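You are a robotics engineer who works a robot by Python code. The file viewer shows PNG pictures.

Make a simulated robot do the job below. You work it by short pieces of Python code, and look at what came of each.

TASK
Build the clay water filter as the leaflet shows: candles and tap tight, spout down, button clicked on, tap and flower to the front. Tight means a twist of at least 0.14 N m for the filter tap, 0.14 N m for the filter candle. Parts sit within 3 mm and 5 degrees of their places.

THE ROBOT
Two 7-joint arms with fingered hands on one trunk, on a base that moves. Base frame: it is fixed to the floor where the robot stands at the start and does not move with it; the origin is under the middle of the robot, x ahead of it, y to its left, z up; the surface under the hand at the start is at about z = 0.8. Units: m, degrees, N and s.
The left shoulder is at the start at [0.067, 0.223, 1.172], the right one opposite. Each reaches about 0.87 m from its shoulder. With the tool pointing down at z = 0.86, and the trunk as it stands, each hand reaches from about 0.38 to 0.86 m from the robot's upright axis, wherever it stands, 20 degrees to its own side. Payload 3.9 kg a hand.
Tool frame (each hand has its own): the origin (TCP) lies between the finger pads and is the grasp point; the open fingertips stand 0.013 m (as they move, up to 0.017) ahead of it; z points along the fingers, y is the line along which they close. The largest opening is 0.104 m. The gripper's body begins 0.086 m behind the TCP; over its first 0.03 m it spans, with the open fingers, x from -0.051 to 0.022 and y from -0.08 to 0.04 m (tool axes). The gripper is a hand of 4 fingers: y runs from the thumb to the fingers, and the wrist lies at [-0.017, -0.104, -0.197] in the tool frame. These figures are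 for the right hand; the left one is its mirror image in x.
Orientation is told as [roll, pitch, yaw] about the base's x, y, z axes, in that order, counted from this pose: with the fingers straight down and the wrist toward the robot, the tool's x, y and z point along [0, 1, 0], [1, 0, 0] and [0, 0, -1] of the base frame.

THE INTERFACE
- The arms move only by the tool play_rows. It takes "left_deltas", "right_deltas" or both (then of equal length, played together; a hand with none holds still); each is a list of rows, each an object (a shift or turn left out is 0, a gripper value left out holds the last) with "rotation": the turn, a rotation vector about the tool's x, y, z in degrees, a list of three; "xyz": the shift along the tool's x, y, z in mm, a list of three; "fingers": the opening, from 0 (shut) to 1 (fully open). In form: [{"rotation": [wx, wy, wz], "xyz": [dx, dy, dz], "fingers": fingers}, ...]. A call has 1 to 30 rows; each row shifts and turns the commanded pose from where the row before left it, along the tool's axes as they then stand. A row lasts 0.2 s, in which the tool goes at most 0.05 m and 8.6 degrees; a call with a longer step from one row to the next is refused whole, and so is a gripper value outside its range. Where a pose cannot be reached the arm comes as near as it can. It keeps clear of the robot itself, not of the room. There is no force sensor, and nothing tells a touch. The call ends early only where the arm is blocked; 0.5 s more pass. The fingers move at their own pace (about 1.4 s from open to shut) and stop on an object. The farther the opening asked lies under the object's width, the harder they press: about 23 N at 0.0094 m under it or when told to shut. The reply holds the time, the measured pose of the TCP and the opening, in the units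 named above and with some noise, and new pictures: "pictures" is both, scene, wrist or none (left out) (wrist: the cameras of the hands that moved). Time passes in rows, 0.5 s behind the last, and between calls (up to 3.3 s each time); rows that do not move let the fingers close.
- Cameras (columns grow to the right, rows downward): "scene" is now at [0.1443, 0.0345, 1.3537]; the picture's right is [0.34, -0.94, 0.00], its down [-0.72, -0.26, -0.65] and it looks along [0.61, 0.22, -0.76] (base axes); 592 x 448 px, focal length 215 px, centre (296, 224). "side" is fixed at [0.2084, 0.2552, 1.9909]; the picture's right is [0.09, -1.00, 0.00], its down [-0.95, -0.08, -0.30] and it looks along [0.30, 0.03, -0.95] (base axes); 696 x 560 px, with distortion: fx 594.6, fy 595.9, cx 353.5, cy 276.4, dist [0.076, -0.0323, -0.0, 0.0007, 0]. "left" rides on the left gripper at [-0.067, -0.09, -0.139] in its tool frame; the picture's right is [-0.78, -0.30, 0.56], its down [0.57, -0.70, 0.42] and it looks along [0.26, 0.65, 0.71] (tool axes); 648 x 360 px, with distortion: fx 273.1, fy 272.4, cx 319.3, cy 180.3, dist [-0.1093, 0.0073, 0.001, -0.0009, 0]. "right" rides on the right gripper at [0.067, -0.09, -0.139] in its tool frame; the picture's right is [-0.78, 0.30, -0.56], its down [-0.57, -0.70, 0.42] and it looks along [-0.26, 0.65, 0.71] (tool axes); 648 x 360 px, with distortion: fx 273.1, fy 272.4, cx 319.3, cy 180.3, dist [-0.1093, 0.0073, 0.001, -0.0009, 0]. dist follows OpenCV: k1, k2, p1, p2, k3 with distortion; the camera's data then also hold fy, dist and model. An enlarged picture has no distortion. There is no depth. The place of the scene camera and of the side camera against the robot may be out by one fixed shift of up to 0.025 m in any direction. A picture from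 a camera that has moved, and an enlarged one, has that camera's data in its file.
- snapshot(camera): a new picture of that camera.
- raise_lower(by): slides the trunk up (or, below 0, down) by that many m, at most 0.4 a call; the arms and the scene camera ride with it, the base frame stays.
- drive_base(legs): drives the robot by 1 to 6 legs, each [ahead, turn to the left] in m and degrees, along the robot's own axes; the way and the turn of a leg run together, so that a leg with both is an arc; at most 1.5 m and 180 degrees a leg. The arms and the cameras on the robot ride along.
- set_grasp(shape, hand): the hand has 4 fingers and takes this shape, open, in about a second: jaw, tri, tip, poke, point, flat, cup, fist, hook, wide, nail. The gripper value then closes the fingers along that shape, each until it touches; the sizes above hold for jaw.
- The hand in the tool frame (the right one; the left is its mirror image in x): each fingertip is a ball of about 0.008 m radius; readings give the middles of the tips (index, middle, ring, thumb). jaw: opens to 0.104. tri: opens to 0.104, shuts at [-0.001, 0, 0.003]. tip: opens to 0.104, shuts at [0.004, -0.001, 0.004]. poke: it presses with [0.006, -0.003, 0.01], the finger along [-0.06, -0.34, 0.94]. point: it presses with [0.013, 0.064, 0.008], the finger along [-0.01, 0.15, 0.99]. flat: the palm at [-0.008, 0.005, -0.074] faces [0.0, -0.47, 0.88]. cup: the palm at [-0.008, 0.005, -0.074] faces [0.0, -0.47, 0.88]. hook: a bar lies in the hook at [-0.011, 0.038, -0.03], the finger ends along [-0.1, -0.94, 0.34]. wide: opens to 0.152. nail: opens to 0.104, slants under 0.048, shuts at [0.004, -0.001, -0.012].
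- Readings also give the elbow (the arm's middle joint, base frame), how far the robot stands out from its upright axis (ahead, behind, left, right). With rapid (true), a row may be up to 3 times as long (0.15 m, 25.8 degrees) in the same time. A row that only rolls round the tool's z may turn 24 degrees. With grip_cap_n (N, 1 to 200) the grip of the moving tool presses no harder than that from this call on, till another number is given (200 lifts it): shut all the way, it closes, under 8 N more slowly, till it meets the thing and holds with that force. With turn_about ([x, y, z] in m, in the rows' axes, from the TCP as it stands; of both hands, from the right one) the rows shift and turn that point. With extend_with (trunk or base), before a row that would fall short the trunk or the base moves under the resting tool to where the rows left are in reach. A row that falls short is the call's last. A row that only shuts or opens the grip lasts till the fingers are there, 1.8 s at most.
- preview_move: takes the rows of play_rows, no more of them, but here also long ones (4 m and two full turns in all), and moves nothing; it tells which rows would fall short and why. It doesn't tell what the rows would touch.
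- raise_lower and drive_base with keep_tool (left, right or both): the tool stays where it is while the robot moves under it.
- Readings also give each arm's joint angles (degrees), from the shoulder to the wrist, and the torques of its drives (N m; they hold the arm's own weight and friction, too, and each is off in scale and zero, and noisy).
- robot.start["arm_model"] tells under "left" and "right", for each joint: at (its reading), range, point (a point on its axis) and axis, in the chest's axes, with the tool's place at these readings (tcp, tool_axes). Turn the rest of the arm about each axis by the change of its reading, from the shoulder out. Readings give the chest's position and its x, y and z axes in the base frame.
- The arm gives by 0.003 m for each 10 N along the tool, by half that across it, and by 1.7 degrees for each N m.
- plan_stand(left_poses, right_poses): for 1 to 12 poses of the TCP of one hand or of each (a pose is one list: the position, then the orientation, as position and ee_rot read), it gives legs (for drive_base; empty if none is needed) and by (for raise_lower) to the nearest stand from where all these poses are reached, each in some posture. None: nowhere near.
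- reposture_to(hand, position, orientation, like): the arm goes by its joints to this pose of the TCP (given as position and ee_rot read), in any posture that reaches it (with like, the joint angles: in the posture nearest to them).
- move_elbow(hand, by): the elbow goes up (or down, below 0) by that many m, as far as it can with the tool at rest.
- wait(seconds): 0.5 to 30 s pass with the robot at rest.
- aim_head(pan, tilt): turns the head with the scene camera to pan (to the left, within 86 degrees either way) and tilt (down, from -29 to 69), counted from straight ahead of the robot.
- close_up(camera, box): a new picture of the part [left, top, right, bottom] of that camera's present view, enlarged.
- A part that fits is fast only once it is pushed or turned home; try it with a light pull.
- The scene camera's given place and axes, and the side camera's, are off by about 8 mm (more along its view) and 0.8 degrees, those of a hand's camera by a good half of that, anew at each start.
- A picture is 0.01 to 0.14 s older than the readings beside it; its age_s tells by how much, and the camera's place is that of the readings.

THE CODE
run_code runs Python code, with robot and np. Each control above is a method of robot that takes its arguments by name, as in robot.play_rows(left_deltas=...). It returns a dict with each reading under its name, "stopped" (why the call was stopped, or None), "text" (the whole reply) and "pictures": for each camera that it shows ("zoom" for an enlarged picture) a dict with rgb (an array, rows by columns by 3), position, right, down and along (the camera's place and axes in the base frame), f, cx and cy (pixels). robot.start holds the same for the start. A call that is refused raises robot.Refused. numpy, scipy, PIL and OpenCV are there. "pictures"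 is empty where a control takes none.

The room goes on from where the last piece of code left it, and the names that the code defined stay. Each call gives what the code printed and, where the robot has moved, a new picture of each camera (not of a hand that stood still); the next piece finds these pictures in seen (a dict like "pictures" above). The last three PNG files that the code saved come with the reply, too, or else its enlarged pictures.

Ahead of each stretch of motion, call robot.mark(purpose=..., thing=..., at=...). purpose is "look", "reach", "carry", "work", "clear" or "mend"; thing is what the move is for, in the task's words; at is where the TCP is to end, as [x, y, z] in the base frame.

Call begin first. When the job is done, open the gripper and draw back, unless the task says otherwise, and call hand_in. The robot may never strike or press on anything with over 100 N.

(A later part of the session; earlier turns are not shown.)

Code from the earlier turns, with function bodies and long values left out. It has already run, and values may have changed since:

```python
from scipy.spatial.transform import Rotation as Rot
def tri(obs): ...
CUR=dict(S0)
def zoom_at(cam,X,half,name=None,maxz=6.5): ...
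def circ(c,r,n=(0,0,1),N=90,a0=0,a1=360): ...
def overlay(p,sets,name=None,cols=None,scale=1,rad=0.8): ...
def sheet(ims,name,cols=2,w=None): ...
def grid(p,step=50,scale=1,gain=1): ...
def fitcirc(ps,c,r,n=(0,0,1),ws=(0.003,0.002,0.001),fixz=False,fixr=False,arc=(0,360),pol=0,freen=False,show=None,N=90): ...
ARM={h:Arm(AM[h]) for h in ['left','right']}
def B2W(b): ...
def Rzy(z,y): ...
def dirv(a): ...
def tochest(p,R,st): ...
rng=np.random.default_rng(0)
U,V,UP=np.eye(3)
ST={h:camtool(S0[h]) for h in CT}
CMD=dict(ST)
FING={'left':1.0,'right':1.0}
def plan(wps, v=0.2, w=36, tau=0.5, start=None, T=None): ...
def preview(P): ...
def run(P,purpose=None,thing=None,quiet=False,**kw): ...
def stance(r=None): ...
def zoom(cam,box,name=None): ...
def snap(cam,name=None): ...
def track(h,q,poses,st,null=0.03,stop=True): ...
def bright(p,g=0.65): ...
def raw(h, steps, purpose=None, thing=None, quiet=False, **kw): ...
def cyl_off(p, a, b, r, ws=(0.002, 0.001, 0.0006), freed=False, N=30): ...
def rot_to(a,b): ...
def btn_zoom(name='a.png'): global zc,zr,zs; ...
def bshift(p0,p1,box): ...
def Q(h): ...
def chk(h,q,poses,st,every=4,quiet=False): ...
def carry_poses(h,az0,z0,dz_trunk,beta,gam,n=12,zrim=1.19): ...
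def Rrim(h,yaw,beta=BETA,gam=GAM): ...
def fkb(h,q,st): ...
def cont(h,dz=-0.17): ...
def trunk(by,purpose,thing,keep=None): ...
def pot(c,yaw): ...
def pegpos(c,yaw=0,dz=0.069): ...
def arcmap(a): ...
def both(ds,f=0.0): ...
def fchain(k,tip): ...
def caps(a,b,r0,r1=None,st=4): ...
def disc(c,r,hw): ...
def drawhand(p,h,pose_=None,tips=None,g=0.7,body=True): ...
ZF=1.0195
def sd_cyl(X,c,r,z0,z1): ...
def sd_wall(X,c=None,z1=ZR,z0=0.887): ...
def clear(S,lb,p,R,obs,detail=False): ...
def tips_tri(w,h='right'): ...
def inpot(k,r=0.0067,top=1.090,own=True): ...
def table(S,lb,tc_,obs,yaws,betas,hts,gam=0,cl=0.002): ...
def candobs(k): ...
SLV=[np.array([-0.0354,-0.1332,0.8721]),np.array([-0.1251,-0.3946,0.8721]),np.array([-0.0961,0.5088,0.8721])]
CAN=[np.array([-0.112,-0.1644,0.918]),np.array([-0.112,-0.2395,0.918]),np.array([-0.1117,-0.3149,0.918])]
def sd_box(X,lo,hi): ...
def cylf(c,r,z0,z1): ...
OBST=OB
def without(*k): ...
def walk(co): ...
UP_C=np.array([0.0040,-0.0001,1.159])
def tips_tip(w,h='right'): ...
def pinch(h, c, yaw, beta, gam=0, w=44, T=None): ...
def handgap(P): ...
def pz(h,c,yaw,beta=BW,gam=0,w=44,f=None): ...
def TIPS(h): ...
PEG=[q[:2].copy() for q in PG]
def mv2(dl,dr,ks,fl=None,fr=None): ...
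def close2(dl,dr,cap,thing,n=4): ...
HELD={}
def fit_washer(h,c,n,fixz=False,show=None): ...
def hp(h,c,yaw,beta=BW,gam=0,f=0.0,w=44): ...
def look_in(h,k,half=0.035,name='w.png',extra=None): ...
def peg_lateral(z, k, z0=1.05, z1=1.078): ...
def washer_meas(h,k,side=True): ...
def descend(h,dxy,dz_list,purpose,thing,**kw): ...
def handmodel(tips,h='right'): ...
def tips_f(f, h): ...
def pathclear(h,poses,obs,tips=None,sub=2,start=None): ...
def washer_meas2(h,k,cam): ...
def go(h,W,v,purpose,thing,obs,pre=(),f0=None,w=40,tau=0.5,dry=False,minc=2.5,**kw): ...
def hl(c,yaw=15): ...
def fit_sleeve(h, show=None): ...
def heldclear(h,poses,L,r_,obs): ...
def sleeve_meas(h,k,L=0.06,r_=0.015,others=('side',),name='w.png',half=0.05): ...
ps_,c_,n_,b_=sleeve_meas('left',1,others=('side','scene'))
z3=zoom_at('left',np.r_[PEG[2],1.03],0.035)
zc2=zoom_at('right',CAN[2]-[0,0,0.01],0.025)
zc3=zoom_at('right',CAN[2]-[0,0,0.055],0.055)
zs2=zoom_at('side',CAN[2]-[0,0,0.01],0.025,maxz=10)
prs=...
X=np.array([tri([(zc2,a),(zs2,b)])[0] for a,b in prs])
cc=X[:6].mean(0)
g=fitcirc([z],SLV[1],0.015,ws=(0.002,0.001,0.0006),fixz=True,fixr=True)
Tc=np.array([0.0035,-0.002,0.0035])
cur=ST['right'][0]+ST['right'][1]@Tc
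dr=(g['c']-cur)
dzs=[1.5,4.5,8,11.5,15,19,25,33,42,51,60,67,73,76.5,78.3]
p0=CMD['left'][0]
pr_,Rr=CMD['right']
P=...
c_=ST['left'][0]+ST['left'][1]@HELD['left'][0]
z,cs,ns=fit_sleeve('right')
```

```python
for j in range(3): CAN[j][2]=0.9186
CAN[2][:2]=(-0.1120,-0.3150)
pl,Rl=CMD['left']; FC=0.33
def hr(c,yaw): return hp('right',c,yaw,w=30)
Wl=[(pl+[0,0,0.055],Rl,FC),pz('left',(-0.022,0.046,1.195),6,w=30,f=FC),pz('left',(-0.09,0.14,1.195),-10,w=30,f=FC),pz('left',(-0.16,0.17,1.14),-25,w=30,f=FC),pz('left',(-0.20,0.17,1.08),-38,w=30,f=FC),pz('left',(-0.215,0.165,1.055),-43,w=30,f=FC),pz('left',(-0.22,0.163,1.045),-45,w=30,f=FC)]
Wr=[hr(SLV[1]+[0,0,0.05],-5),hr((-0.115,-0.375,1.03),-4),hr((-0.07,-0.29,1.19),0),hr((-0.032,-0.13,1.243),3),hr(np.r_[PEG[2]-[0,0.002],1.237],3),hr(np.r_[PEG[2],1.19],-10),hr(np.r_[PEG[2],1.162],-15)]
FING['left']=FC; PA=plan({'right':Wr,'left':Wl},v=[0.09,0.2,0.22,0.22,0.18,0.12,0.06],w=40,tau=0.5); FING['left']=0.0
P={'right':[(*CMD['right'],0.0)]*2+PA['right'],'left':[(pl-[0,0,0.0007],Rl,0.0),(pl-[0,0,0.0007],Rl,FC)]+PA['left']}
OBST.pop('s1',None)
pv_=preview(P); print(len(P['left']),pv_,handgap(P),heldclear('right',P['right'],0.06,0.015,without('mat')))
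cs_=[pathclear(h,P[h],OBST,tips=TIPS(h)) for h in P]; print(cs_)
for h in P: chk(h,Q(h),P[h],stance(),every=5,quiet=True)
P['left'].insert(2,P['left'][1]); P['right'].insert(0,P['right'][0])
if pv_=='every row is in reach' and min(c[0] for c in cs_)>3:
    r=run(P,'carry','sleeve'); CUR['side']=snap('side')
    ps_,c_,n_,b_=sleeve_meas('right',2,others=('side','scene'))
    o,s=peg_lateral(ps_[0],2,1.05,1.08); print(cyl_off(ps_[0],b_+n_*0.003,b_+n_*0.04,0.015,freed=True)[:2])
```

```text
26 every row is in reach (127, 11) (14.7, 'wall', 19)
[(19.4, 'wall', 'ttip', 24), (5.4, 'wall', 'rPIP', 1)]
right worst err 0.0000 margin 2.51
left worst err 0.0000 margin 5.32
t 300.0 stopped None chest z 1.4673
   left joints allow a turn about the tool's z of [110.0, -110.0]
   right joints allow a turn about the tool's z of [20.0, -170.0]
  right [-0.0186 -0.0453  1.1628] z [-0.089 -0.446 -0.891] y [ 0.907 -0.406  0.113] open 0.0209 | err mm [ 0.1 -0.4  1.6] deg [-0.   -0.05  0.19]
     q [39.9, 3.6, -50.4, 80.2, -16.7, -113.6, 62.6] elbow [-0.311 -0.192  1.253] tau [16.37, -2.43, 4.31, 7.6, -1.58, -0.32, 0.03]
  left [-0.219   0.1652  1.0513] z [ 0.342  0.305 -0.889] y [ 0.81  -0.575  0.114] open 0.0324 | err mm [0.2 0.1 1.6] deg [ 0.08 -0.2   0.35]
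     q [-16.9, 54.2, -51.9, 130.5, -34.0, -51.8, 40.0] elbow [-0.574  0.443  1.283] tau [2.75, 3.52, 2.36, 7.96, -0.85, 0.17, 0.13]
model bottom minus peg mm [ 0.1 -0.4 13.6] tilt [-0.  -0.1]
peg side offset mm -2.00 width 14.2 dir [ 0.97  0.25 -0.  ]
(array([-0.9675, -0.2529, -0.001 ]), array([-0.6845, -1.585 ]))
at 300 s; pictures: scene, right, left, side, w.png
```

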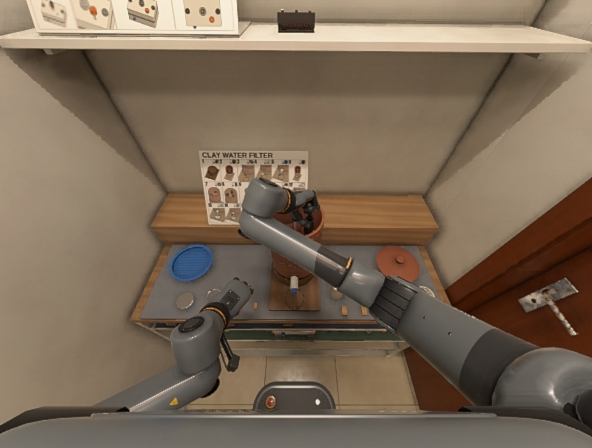

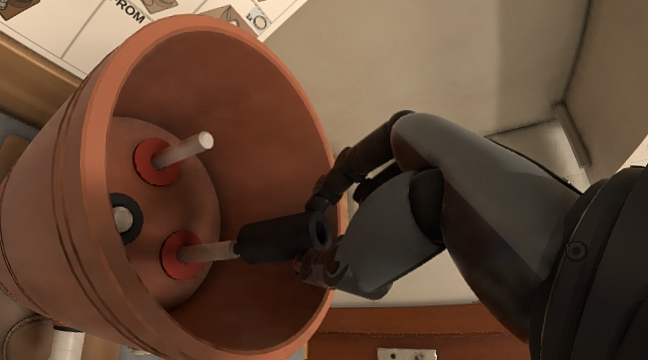

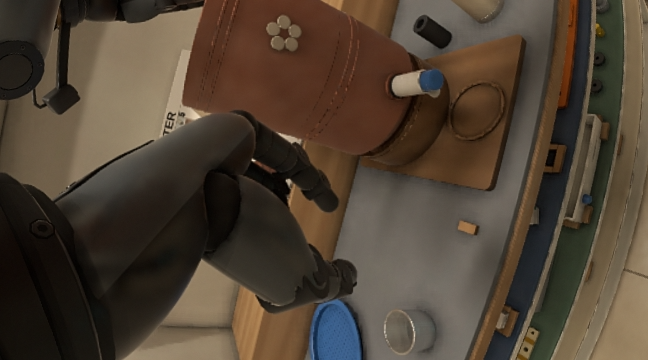

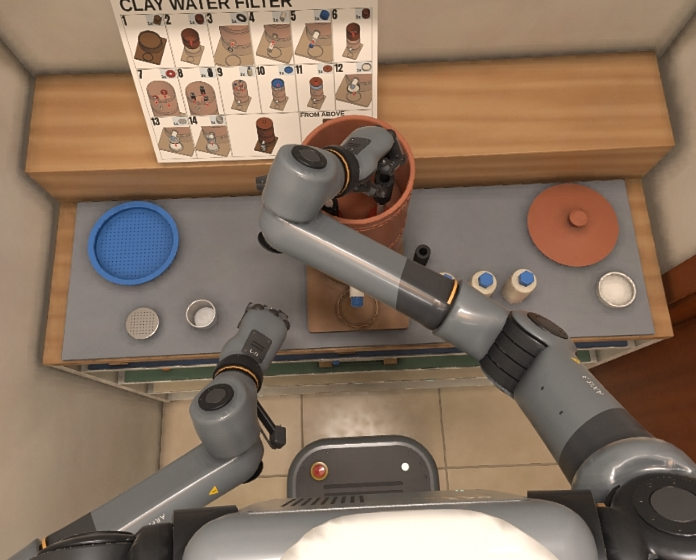

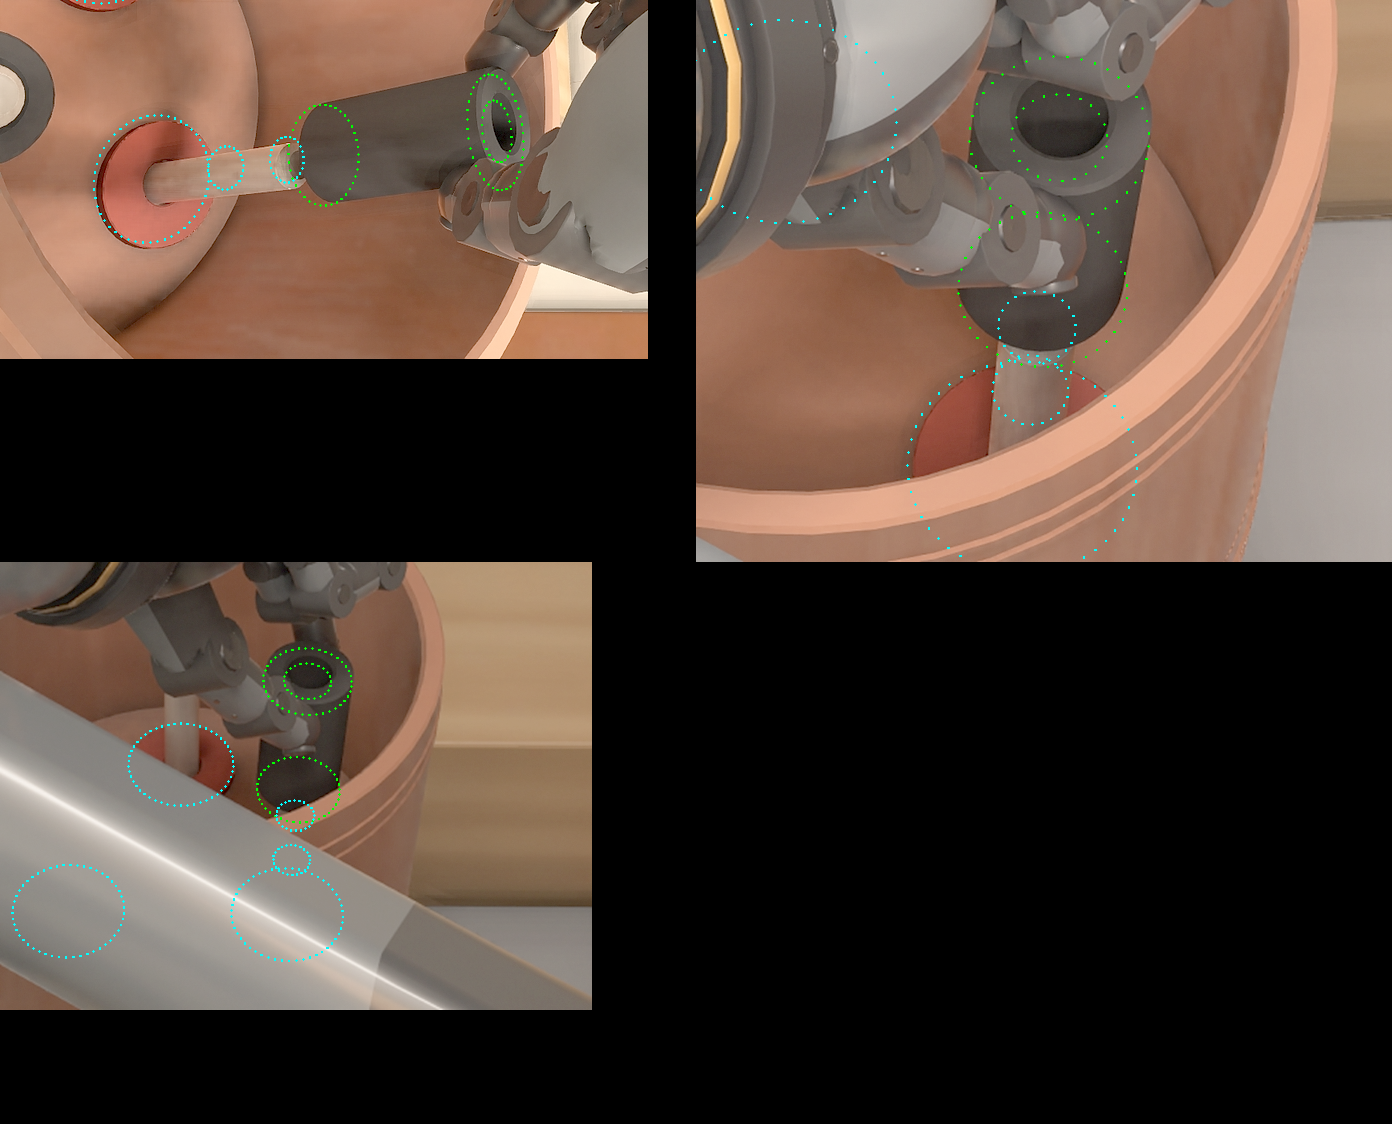

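```python
def insert(h,b,dxy,tilt,dzs,thing,**kw):
    # b: point (bench, by the commanded pose) about which the tilt (deg toward u, v, to be removed) is taken out
    p0,R0_=CMD[h]; L=[]
    for i,dz in enumerate(dzs):
        k=min(1,(i+1)/2); Rt=Rot.from_rotvec(np.radians([tilt[1]*k,-tilt[0]*k,0])).as_matrix()
        L.append((b+Rt@(p0-b)+np.r_[np.array(dxy)*k,-dz]*0.001,Rt@R0_,None))
    c=pathclear(h,L,{'wall':sd_wall},tips=TIPS(h)); print('clearance',c); assert c[0]>1.5
    return raw(h,L,'carry',thing,**kw)
bC=CMD['right'][0]+CMD['right'][1]@(HELD['right'][0]-HELD['right'][1]*0.06)
r=insert('right',bC,(-2.4,0),(1.3,0),[1,3.5,7.5,11.5,15,19,25,33,42,51,60,68,74,78,80],'sleeve')
CUR['side']=snap('side')
overlay(bright(zoom_at('side',np.r_[PEG[2],1.085],0.03,maxz=9),0.5),[circ(np.r_[PEG[2],ZF+0.064],0.015,N=40),circ(np.r_[PEG[2],1.09],0.0046,N=20)],'w.png');
```

```text
clearance (7.4, 'wall', 'rPIP', 9)
t 303.3 stopped None chest z 1.4673
   right joints allow a turn about the tool's z of [30.0, -160.0]
  right [-0.0215 -0.0443  1.0838] z [-0.07  -0.443 -0.894] y [ 0.901 -0.413  0.134] open 0.0209 | err mm [0.9 0.6 2.6] deg [ 0.12 -0.16 -0.23]
     q [35.1, 2.5, -54.3, 72.1, -19.0, -104.9, 70.3] elbow [-0.331 -0.192  1.237] tau [14.38, -3.61, 3.43, 6.39, -1.6, -0.44, 0.08]
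   tips [[7.8, 17.5, 3.8], [-10.9, -2.1, -56.6], [-29.8, -5.2, -64.5], [0.5, -20.9, 3.1]]
at 303 s; pictures: scene, right, side, w.png
```

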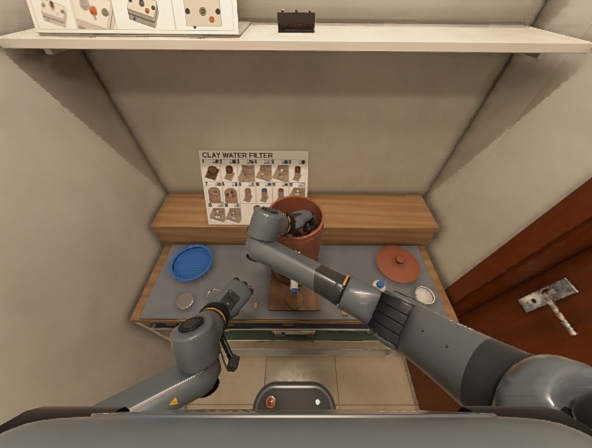

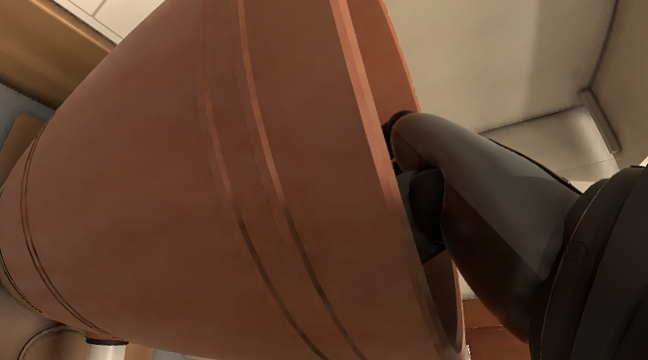

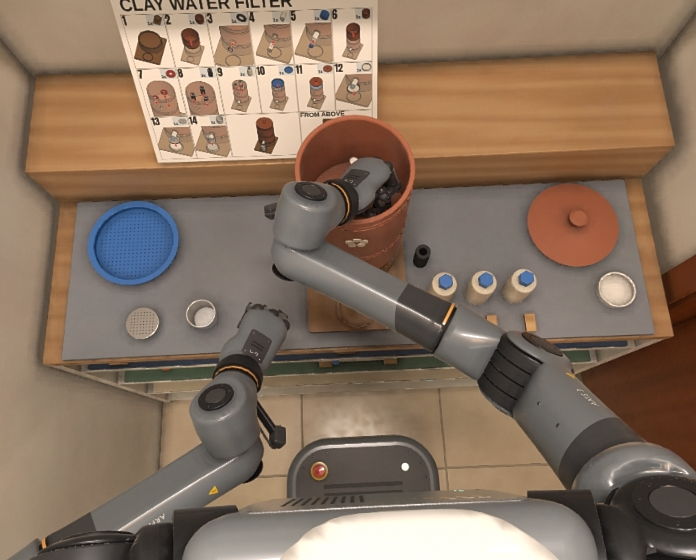

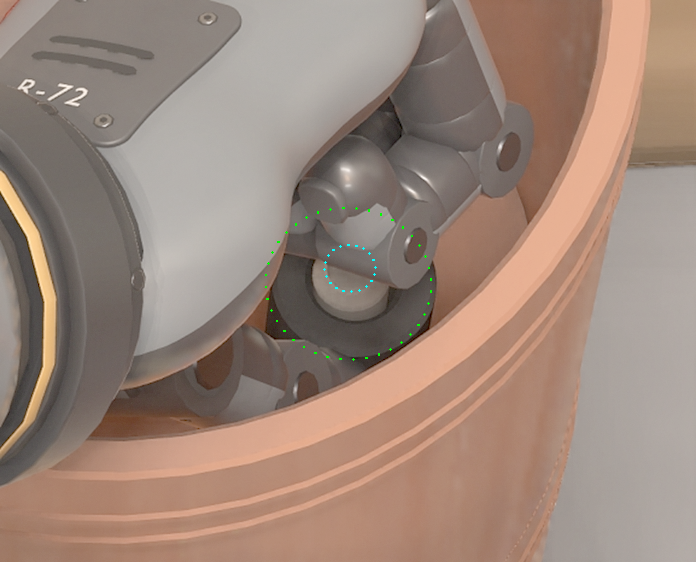

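```python
pr_,Rr=CMD['right']; SG1=SLV[0]-[0,0,0.0068]+0.001*dirv(118); FS=0.38
W=[(pr_+[0,0,0.055],Rr,FC),pz('right',(-0.022,-0.046,1.197),-5,w=30,f=FC),pz('right',(-0.025,-0.17,1.2),45,w=30,f=FS),pz('right',(-0.035,-0.175,1.08),100,w=30,f=FS),pz('right',SG1+[0,-0.01,0.11],118,w=30,f=FS),pz('right',SG1+[0,0,0.035],118,w=30,f=FS),pz('right',SG1,118,w=30,f=FS)]
P=go('right',W,[0.09,0.15,0.2,0.22,0.2,0.12,0.06],'reach','sleeve',without('s0'),pre=(FC,FC),f0=FC,w=41,dry=True)
```

```text
32 every row is in reach (6.1, 'wall', 'rPIP', 0)
   r 0 [  35.    2.  -54.   71.  -19. -104.   70.] e 0.0000 elbow [-0.33 -0.19  1.24]
   r 8 [  36.    8.  -48.   94.  -20. -109.   48.] e 0.0000 elbow [-0.33 -0.22  1.24]
   r 16 [ 11.  49. -31. 124.  26. -55.  -6.] e 0.0000 elbow [-0.44 -0.43  1.27]
   r 24 [  28.   44.  -46.   82.  101.  -49. -107.] e 0.0000 elbow [-0.36 -0.4   1.29]
   r 31 [  30.   26.  -43.   52.  102.  -52. -128.] e 0.0000 elbow [-0.34 -0.32  1.25]
right worst err 0.0000 margin 3.86
not run
at 303 s; pictures: scene, side
```

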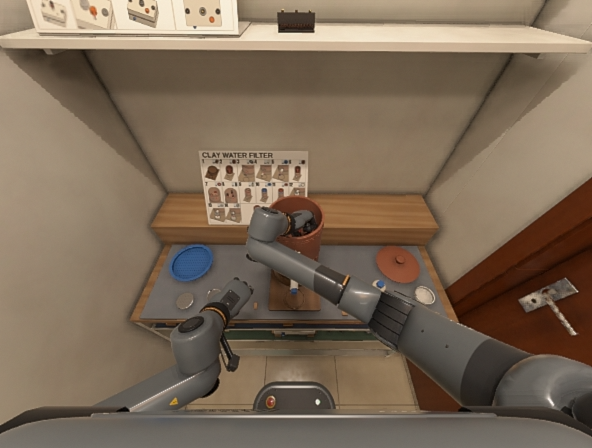

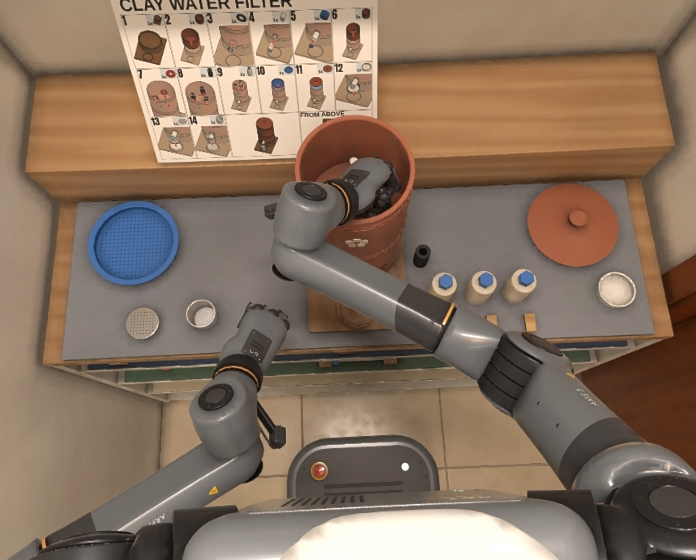

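```python
robot.mark(purpose='clear',thing='sleeve',at=[float(x) for x in B2W(CMD['right'][0])])
r=robot.play_rows(right_deltas=[{'fingers':FC}]); FING['right']=FC
r=run({'right':P['right'][2:]},'reach','sleeve'); print(TIPS('right').round(1).tolist())
z=zoom_at('right',SLV[0]-[0,0,0.02],0.04); g=fitcirc([z],SLV[0],0.015,ws=(0.002,0.001,0.0006),fixz=True,fixr=True); print('sleeve top',g['c'],g['med'])
cur=ST['right'][0]+ST['right'][1]@Tc; dr=(g['c']-cur); print('right shift',dr*1000)
CUR['side']=snap('side'); z2=zoom_at('side',np.r_[UP_C[:2],1.08],0.06)
sheet([overlay(bright(z,0.5),[circ(g['c'],0.015,N=40),circ(g['c']-[0,0,0.06],0.015,N=40)]),overlay(bright(z2,0.6),[circ(np.r_[q,ZF+0.064],0.015,N=40) for q in PEG[1:]]+[np.vstack([circ(np.r_[q,1.09],0.0046,N=16) for q in PEG])])],'w.png')
```

```text
t 311.1 stopped None chest z 1.4672
   right joints allow a turn about the tool's z of [360.0, -250.0]
  right [-0.0334 -0.1327  0.8717] z [ 0.392  0.236 -0.889] y [-0.314  0.943  0.112] open 0.0364 | err mm [ 0.2 -0.6  1.7] deg [ 0.03 -0.17 -0.29]
     q [31.6, 28.9, -47.6, 53.1, 107.3, -50.1, -128.0] elbow [-0.338 -0.324  1.258] tau [16.47, 4.2, 5.39, 5.34, 0.11, -0.35, 0.1]
[[8.8, 25.3, 4.7], [-10.6, -4.2, -45.5], [-29.8, -7.2, -53.7], [1.2, -28.1, 2.7]]
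sleeve top [-0.0346 -0.1321  0.8721] 0.1544710664208451
right shift [-0.1463  2.4802  5.2693]
at 311 s; pictures: scene, right, side, w.png
```

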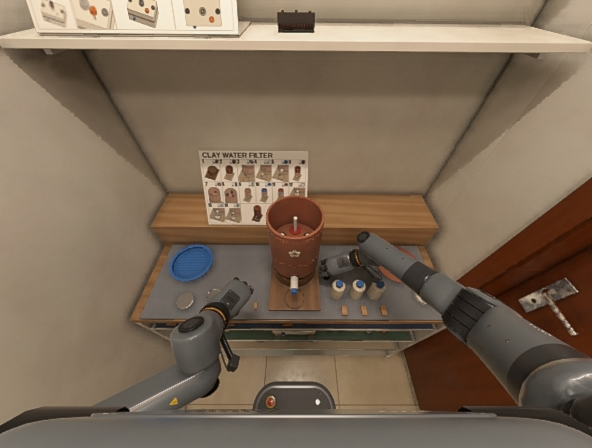

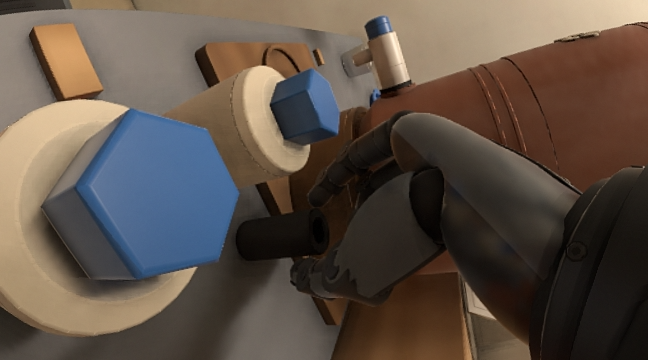

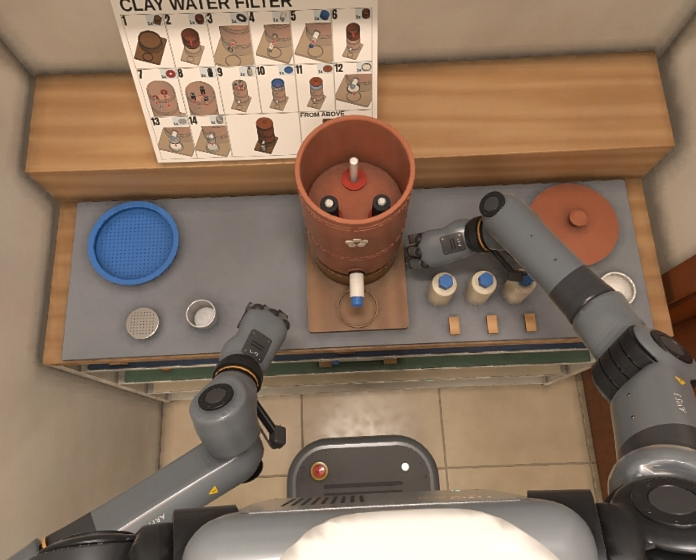

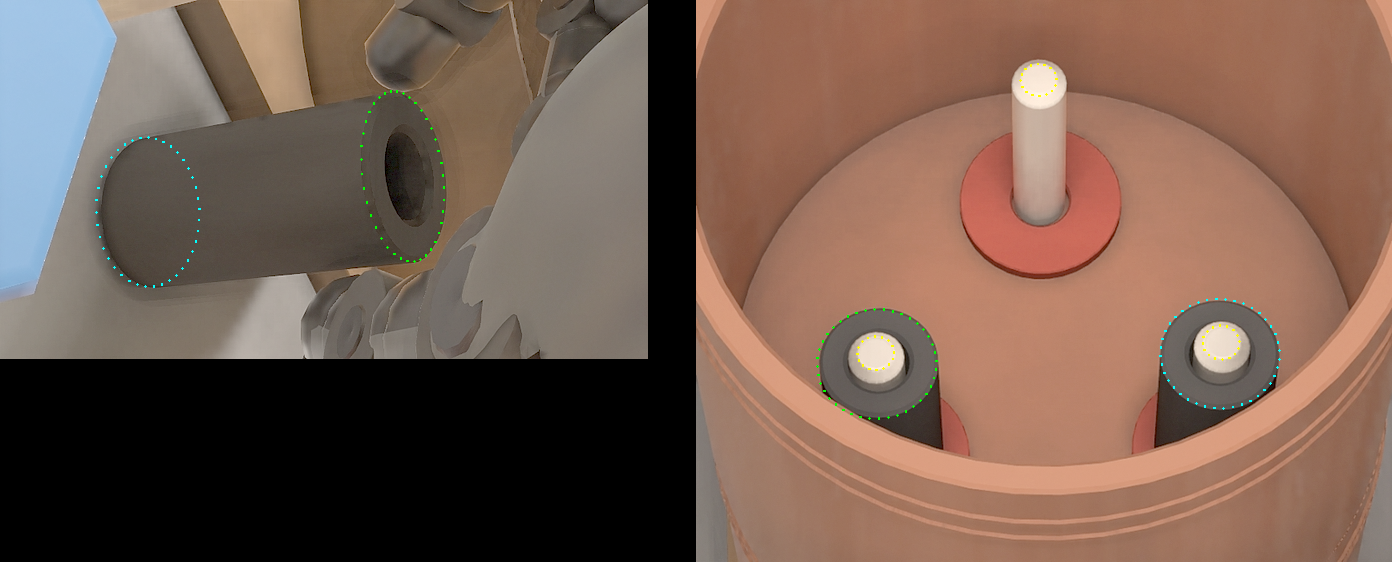

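```python
r=close2(None,(-0.3,1.3,-1.0),7,'sleeve')
z=zoom_at('right',SLV[0]-[0,0,0.02],0.04); g=fitcirc([z],SLV[0],0.015,ws=(0.002,0.001,0.0006),fixz=True,fixr=True); print('sleeve top',g['c'],g['med'])
HELD['right']=(ST['right'][1].T@(g['c']-ST['right'][0]),ST['right'][1].T@UP); print(HELD['right'])
overlay(bright(z,0.5),[circ(g['c'],0.015,N=40),circ(g['c']-[0,0,0.06],0.015,N=40)],'w.png')
def tips_hex(h,o=0):
    T=np.array([[7.5,13.8+o,4.2],[-11,-2.5,-57+o],[-30,-5,-64+o],[0.3,-18.2-o,2.9]])
    if h=='left': T[:,0]*=-1
    return T
yaws=range(45,300,15); print('       ',' '.join('%4d'%y for y in yaws))
for o in (0,5):
  S,lb=handmodel(tips_hex('right',o)); print('open by',o)
  for gam in (5,9):
    for beta in (-15,-5,5,12,18,24,30):
        row=['%4.0f'%(1000*clear(S,lb,*pinch('right',np.r_[PEG[0],1.125],yw,beta,gam,T=tips_hex('right')),{'wall':sd_wall})) for yw in yaws]
        print('%3d %3d'%(gam,beta),' '.join(row))
S,lb=handmodel(tips_hex('right'))
print([ (yw,clear(S,lb,*pinch('right',np.r_[PEG[0],1.125],yw,18,9,T=tips_hex('right')),{'wall':sd_wall},True)) for yw in (60,75,90,120,150,180,210)])
```

```text
t 313.6 stopped None chest z 1.4672
   right joints allow a turn about the tool's z of [360.0, -250.0]
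  right [-0.0335 -0.1303  0.8706] z [ 0.39   0.235 -0.89 ] y [-0.314  0.943  0.111] open 0.0218 | err mm [0.4 0.5 1.6] deg [-0.03 -0.09 -0.28]
     q [31.7, 28.6, -47.6, 52.8, 107.2, -50.0, -128.1] elbow [-0.337 -0.323  1.257] tau [16.44, 3.9, 5.35, 4.67, 0.18, -0.37, 0.1]
[[8.3, 17.9, 5.6], [-10.2, -2.5, -54.6], [-30.3, -6.2, -62.9], [-1.2, -21.6, 2.6]] [[-0.0441, -0.1141, 0.864], [-0.0247, -0.1498, 0.8665]]
sleeve top [-0.0352 -0.1296  0.8721] 0.1636889659251612
(array([ 0.0006,  0.0014, -0.0018]), array([-0.4418,  0.111 , -0.8902]))
          45   60   75   90  105  120  135  150  165  180  195  210  225  240  255  270  285
open by 0
  5 -15  -11  -12  -11   -9   -6   -6  -12   -7   -2   -0    2    5    8   12   16   18    9
  5  -5   -9   -9   -6   -5   -6   -6   -6   -1    1    0    1    3    6    9   13   13    5
  5   5   -5   -4   -2    0    1    1    2    3    1   -0   -0    1    3    6    9    8    1
  5  12   -3   -1    1    5    6    7    7    4    1   -1   -2   -1   -0    2    5    5   -2
  5  18   -3    2    5    9   11   11    8    5    1   -2   -3   -3   -3   -1    2    2   -4
  5  24   -1    5    8   13   15   14    9    5    0   -3   -5   -6   -6   -4   -2   -2   -6
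  5  30   -0    7   12   17   19   15   10    3   -1   -5   -8   -9   -9   -8   -5   -5   -9
  9 -15  -11  -11  -12  -10   -6   -7  -12   -6    0    3    5    7   10   13   17   16    7
  9  -5  -11  -10   -8   -5   -7   -7   -6   -0    3    3    4    6    7   10   14   12    3
  9   5   -7   -5   -4   -1   -0    1    1    5    4    3    3    3    5    7   10    7   -1
  9  12   -5   -3   -1    3    5    6    8    6    4    2    1    1    2    4    7    3   -4
  9  18   -4   -0    2    7   10   11   10    7    4    1   -0   -1   -0    1    4    0   -5
  9  24   -3    3    6   11   14   15   10    7    3   -0   -2   -3   -3   -2    0   -3   -7
  9  30   -2    5   10   15   19   15   11    6    1   -2   -5   -6   -6   -6   -4   -7  -10
open by 5
  5 -15  -11  -11  -11  -11   -7   -6  -12   -7   -5   -3   -2    1    4    8   13   16    6
  5  -5  -11  -11   -9   -5   -7   -8   -6   -2   -3   -3   -2   -1    2    5   10   11    2
  5   5   -8   -7   -5   -2   -1   -0    0   -0   -2   -4   -4   -3   -1    2    7    6   -2
  5  12   -7   -3   -2    2    4    6    4    0   -2   -4   -5   -5   -3   -0    3    3   -3
  5  18   -6   -1    2    6    9   10    5    1   -2   -5   -7   -7   -5   -3   -0   -0   -4
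  5  24   -5    1    5   10   14   11    6    1   -3   -6   -8   -8   -8   -7   -4   -3   -7
  5  30   -4    3    9   14   17   12    6    0   -4   -8   -9  -10  -10   -9   -7   -5   -9
  9 -15  -11  -11  -11  -12   -8   -7  -12   -6   -3   -1    1    4    6    9   14   14    4
  9  -5  -12  -12  -10   -6   -7   -9   -6   -0   -1   -1    0    2    4    6   11   10    1
  9   5  -11   -9   -5   -3   -2   -1    0    1   -0   -1   -1   -0    1    4    7    5   -3
  9  12  -10   -5   -3    1    3    4    5    2    0   -1   -2   -2   -1    2    5    1   -5
  9  18   -8   -3   -0    5    8    9    6    3    0   -2   -4   -4   -3   -1    2   -2   -7
  9  24   -7   -1    3    9   12   12    7    3   -0   -4   -6   -6   -6   -4   -2   -5   -9
  9  30   -6    1    7   13   17   13    8    4   -2   -5   -7   -8   -8   -7   -6   -8  -11
[(60, (np.float64(-0.0), 'wall', 'mPIP')), (75, (np.float64(2.5), 'wall', 'mPIP')), (90, (np.float64(7.3), 'wall', 'mPIP')), (120, (np.float64(10.7), 'wall', 'rPIP')), (150, (np.float64(6.5), 'wall', 'tIP')), (180, (np.float64(1.2), 'wall', 't1')), (210, (np.float64(-0.9), 'wall', 't1'))]
at 314 s; pictures: scene, right, side, w.png
```

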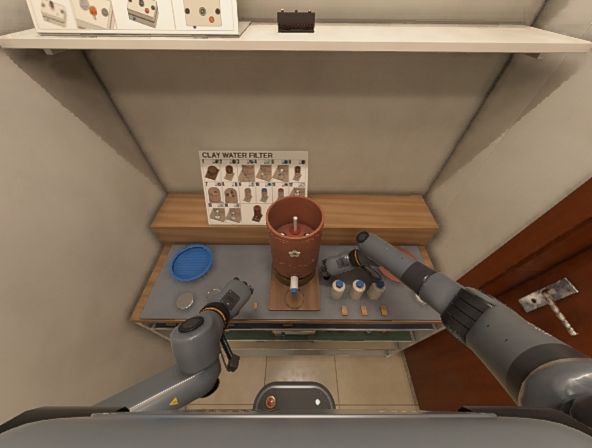

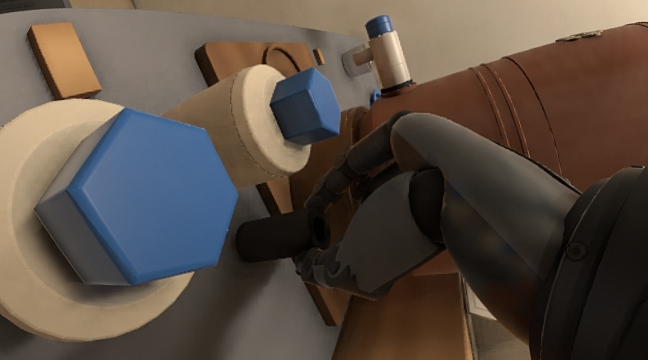

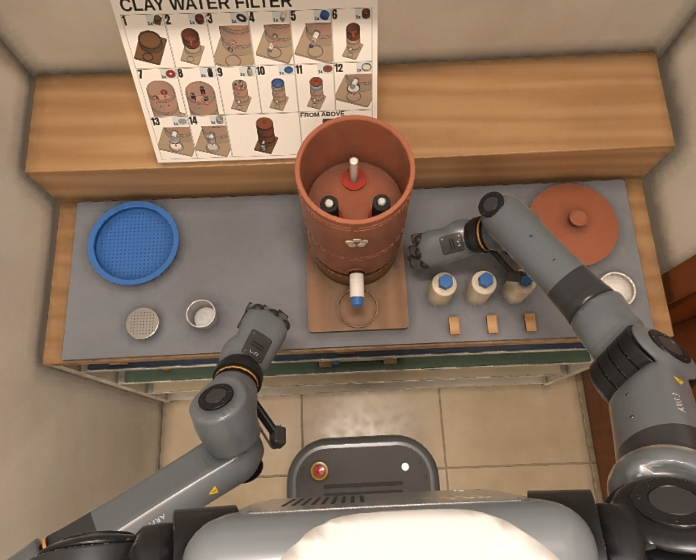

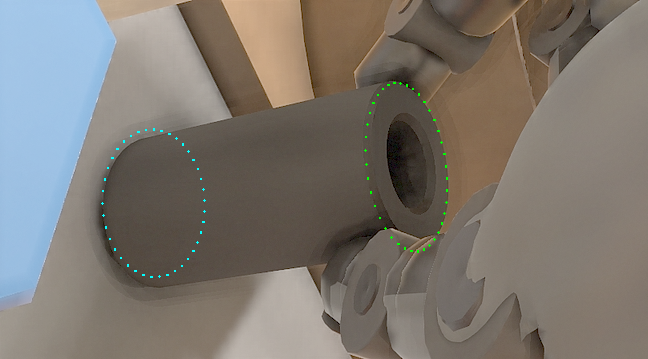

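```python
pT=np.array([-0.0186,-0.0453,1.1628]); RT=Rzy([-0.089,-0.446,-0.891],[0.907,-0.406,0.113])
T0=np.array([[7.8,17.8,4],[-10.9,-2.1,-56.6],[-29.8,-5.2,-64.5],[0.5,-21,3.3]])
for k,(a,b) in {'IP':((319,228),(283,162)),'MCP':((206,183),(230,95)),'ringDIP':((435,52),(343,34))}.items():
    X,e=tri([(ps_[1],a),(ps_[2],b)]); print(k,(RT.T@(X-pT)*1000).round(1),np.round(e,1))
print([c.round(1) for c in fchain('r',T0[2])],[c.round(1) for c in fchain('m',T0[1])])
sheet([drawhand(ps_[1],'right',(pT,RT),T0,body=False),drawhand(ps_[2],'right',(pT,RT),T0,body=False),drawhand(zoom('right',[250,100,520,330]),'right',body=False)],'w.png')
```

```text
IP [  4.8 -18.5   2.9] [0.3 0.3]
MCP [ -8.4 -35.2 -50.7] [0.5 0.5]
ringDIP [-36.4  -5.9 -47. ] [0.1 0.1]
[array([-36.5,  29.2, -81.7]), array([-33. ,  15.5, -36.8]), array([-31. ,  -8.7, -48.9]), array([-29.8,  -5.2, -64.5])] [array([-12.4,  35.2, -81.6]), array([-11.6,  26. , -31.4]), array([-11.2,  -1.9, -39.6]), array([-10.9,  -2.1, -56.6])]
at 314 s; pictures: w.png
```

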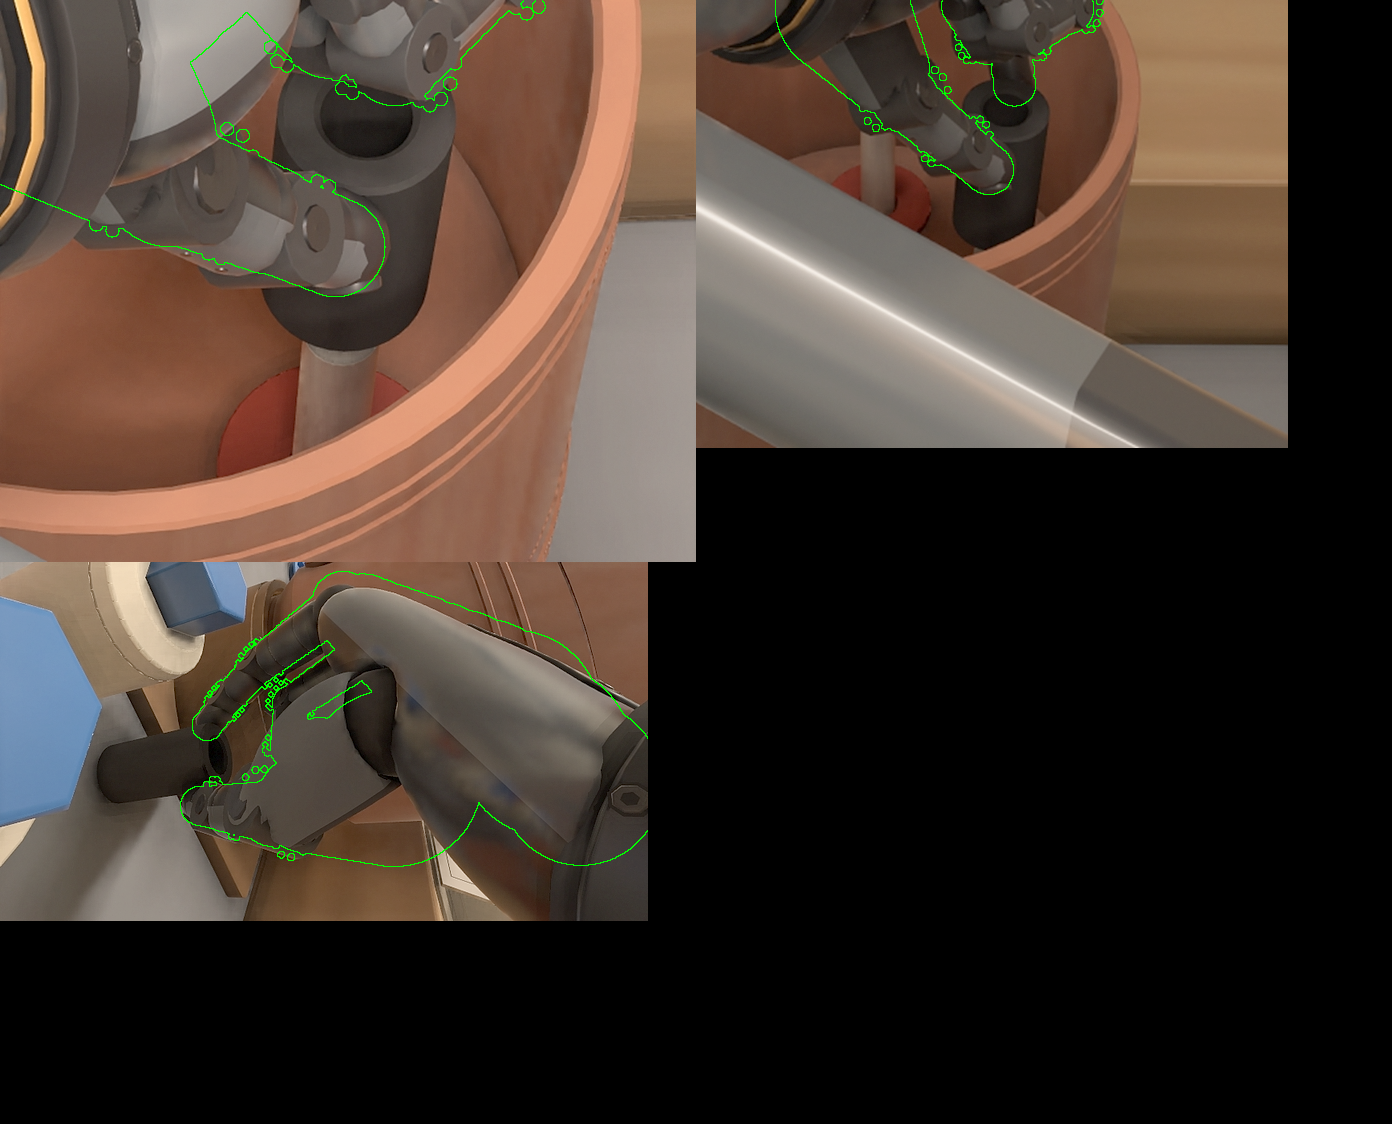

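```python
AZ=[0,120,240]; st=stance()
def strokeposes(h,k,typ,n=7,z=1.127):
    b,g_,y0,y1={'B':(27,6,150,60),'A':(-14,9,285,195),'A2':(-8,9,278,185)}[typ]
    ys=np.linspace(y0,y1,n) if h=='right' else -np.linspace(y1,y0,n)
    return [pinch(h,np.r_[PEG[k],z],AZ[k]+y,b,g_,T=tips_hex(h)) for y in ys]
for k in range(3):
    for h in ('right','left'):
        for typ in ('B','A'):
            L=strokeposes(h,k,typ); best=None
            for t_ in range(6):
                q0=np.radians([35,20,-45,80,0,-70,0])+rng.normal(0,[0.3,0.3,0.4,0.2,1.0,0.3,1.2])
                q,e=ARM[h].ik(*tochest(*L[3],st),q0,it=60,null=0.3)
                if e>1e-3 or q[5]>0: continue
                a=track(h,q,L[3::-1],st,null=0.1,stop=False); b=track(h,q,L[3:],st,null=0.1,stop=False); o=a[::-1]+b[1:]
                sc=(-round(max(x[1] for x in o),3),min(ARM[h].margin(x[0]) for x in o))
                if best is None or sc>best[0]: best=(sc,o)
            if best: print(k,h,typ,np.round(best[0],3),np.degrees(best[1][0][0]).round(),np.degrees(best[1][-1][0]).round())
            else: print(k,h,typ,'none')
```

```text
0 right B [-0.    35.048] [  63.   22.  -48.   52.  103.  -80. -119.] [ 39.  22. -52.  91.  12. -61.   8.]
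0 right A none
0 left B [-0.    39.718] [ 54.  35. -72.  94.  20. -54.  27.] [  68.   26.  -60.   52.  116.  -75. -121.]
0 left A none
1 right B none
1 right A [-0.     9.988] [ 34.   8. -33.  90.  30. -81.  19.] [  28.  -13.  -35.   79.  -23. -103.  102.]
1 left B [-0.     2.181] [  81.    9.  -93.   56.   78. -113.  123.] [  80.   41. -105.  109.   27.  -74.   80.]
1 left A [-0.    14.131] [ 52.  41. -55.  90.  81. -66.  -7.] [  72.   17.  -66.   53.   98. -101.  -98.]
2 right B [-0.025  1.719] [ 18.   3. -40.  97. -24. -82.  16.] [  58.  -21.   -4.   30.  -37. -113.   90.]
2 right A [-0.    21.349] [  81.   18.  -82.   52.  114.  -94. -100.] [ 82.  47. -94.  90. 109. -41.  -9.]
2 left B none
2 left A [-0.    11.409] [  28.  -11.  -37.   81.  -21. -104.  103.] [ 34.  11. -35.  91.  33. -80.  21.]
at 314 s; pictures: none, as the robot has not moved
```

```python
OBST.pop('s0',None)
W=[hr(SLV[0]+[0,0,0.03],118),hr((-0.035,-0.15,1.0),116),hr((-0.01,-0.16,1.17),110),hr((0.025,-0.11,1.245),105),hr(np.r_[PEG[0]-[0.002,0.004],1.24],103),hr(np.r_[PEG[0],1.195],103),hr(np.r_[PEG[0],1.162],103)]
P=go('right',W,[0.07,0.2,0.22,0.2,0.16,0.12,0.06],'carry','sleeve',OBST,dry=True); hc=heldclear('right',P['right'],0.06,0.015,without('mat')); print(hc)
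if hc[0]>8:
    r=run(P,'carry','sleeve'); CUR['side']=snap('side')
    ps_,c_,n_,b_=sleeve_meas('right',0,others=('side','scene'))
    for z in ps_:
        o,s=peg_lateral(z,0,1.045,1.07); co=cyl_off(z,b_+n_*0.003,b_+n_*0.04,0.015,freed=True); print(z['cam'],co[:2] if co else None)
```

```text
22 every row is in reach (15.8, 'wall', 'ttip', 20)
   r 0 [  32.   28.  -47.   53.  106.  -50. -128.] e 0.0000 elbow [-0.34 -0.33  1.26]
   r 8 [ 31.  60. -41. 103. 100. -50. -84.] e 0.0000 elbow [-0.37 -0.45  1.35]
   r 16 [ 53.  43. -51.  97.  78. -48. -49.] e 0.0000 elbow [-0.27 -0.37  1.37]
   r 21 [ 50.  40. -54.  93.  76. -44. -52.] e 0.0000 elbow [-0.28 -0.36  1.34]
right worst err 0.0000 margin 36.96
not run
(14.8, 'wall', 11)
t 318.3 stopped None chest z 1.4663
   right joints allow a turn about the tool's z of [100.0, -170.0]
  right [ 0.0562 -0.0034  1.162 ] z [ 0.433  0.128 -0.892] y [-0.059  0.992  0.114] open 0.0222 | err mm [ 0.4 -1.3  1.5] deg [ 0.11  0.24 -0.28]
     q [53.4, 43.0, -58.5, 93.5, 79.6, -40.5, -51.1] elbow [-0.273 -0.363  1.364] tau [18.45, 3.54, 9.02, 3.7, -0.77, 0.78, 0.04]
model bottom minus peg mm [ 0.1 -1.2 13.5] tilt [ 0.3 -0.2]
peg side offset mm 1.40 width 13.8 dir [-0.7   0.72  0.  ]
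right (array([ 0.688 , -0.7257, -0.0058]), array([ 1.2087, -0.1454]))
peg side offset mm 0.10 width 14.0 dir [ 0.05  1.   -0.  ]
side (array([-0.0534, -0.9986, -0.0025]), array([ 0.6568, -1.1065]))
peg side offset mm -0.05 width 14.1 dir [ 0.  1. -0.]
scene (array([-0.0086, -1.    , -0.0028]), array([ 1.1387, -0.802 ]))
at 318 s; pictures: scene, right, side, w.png
```

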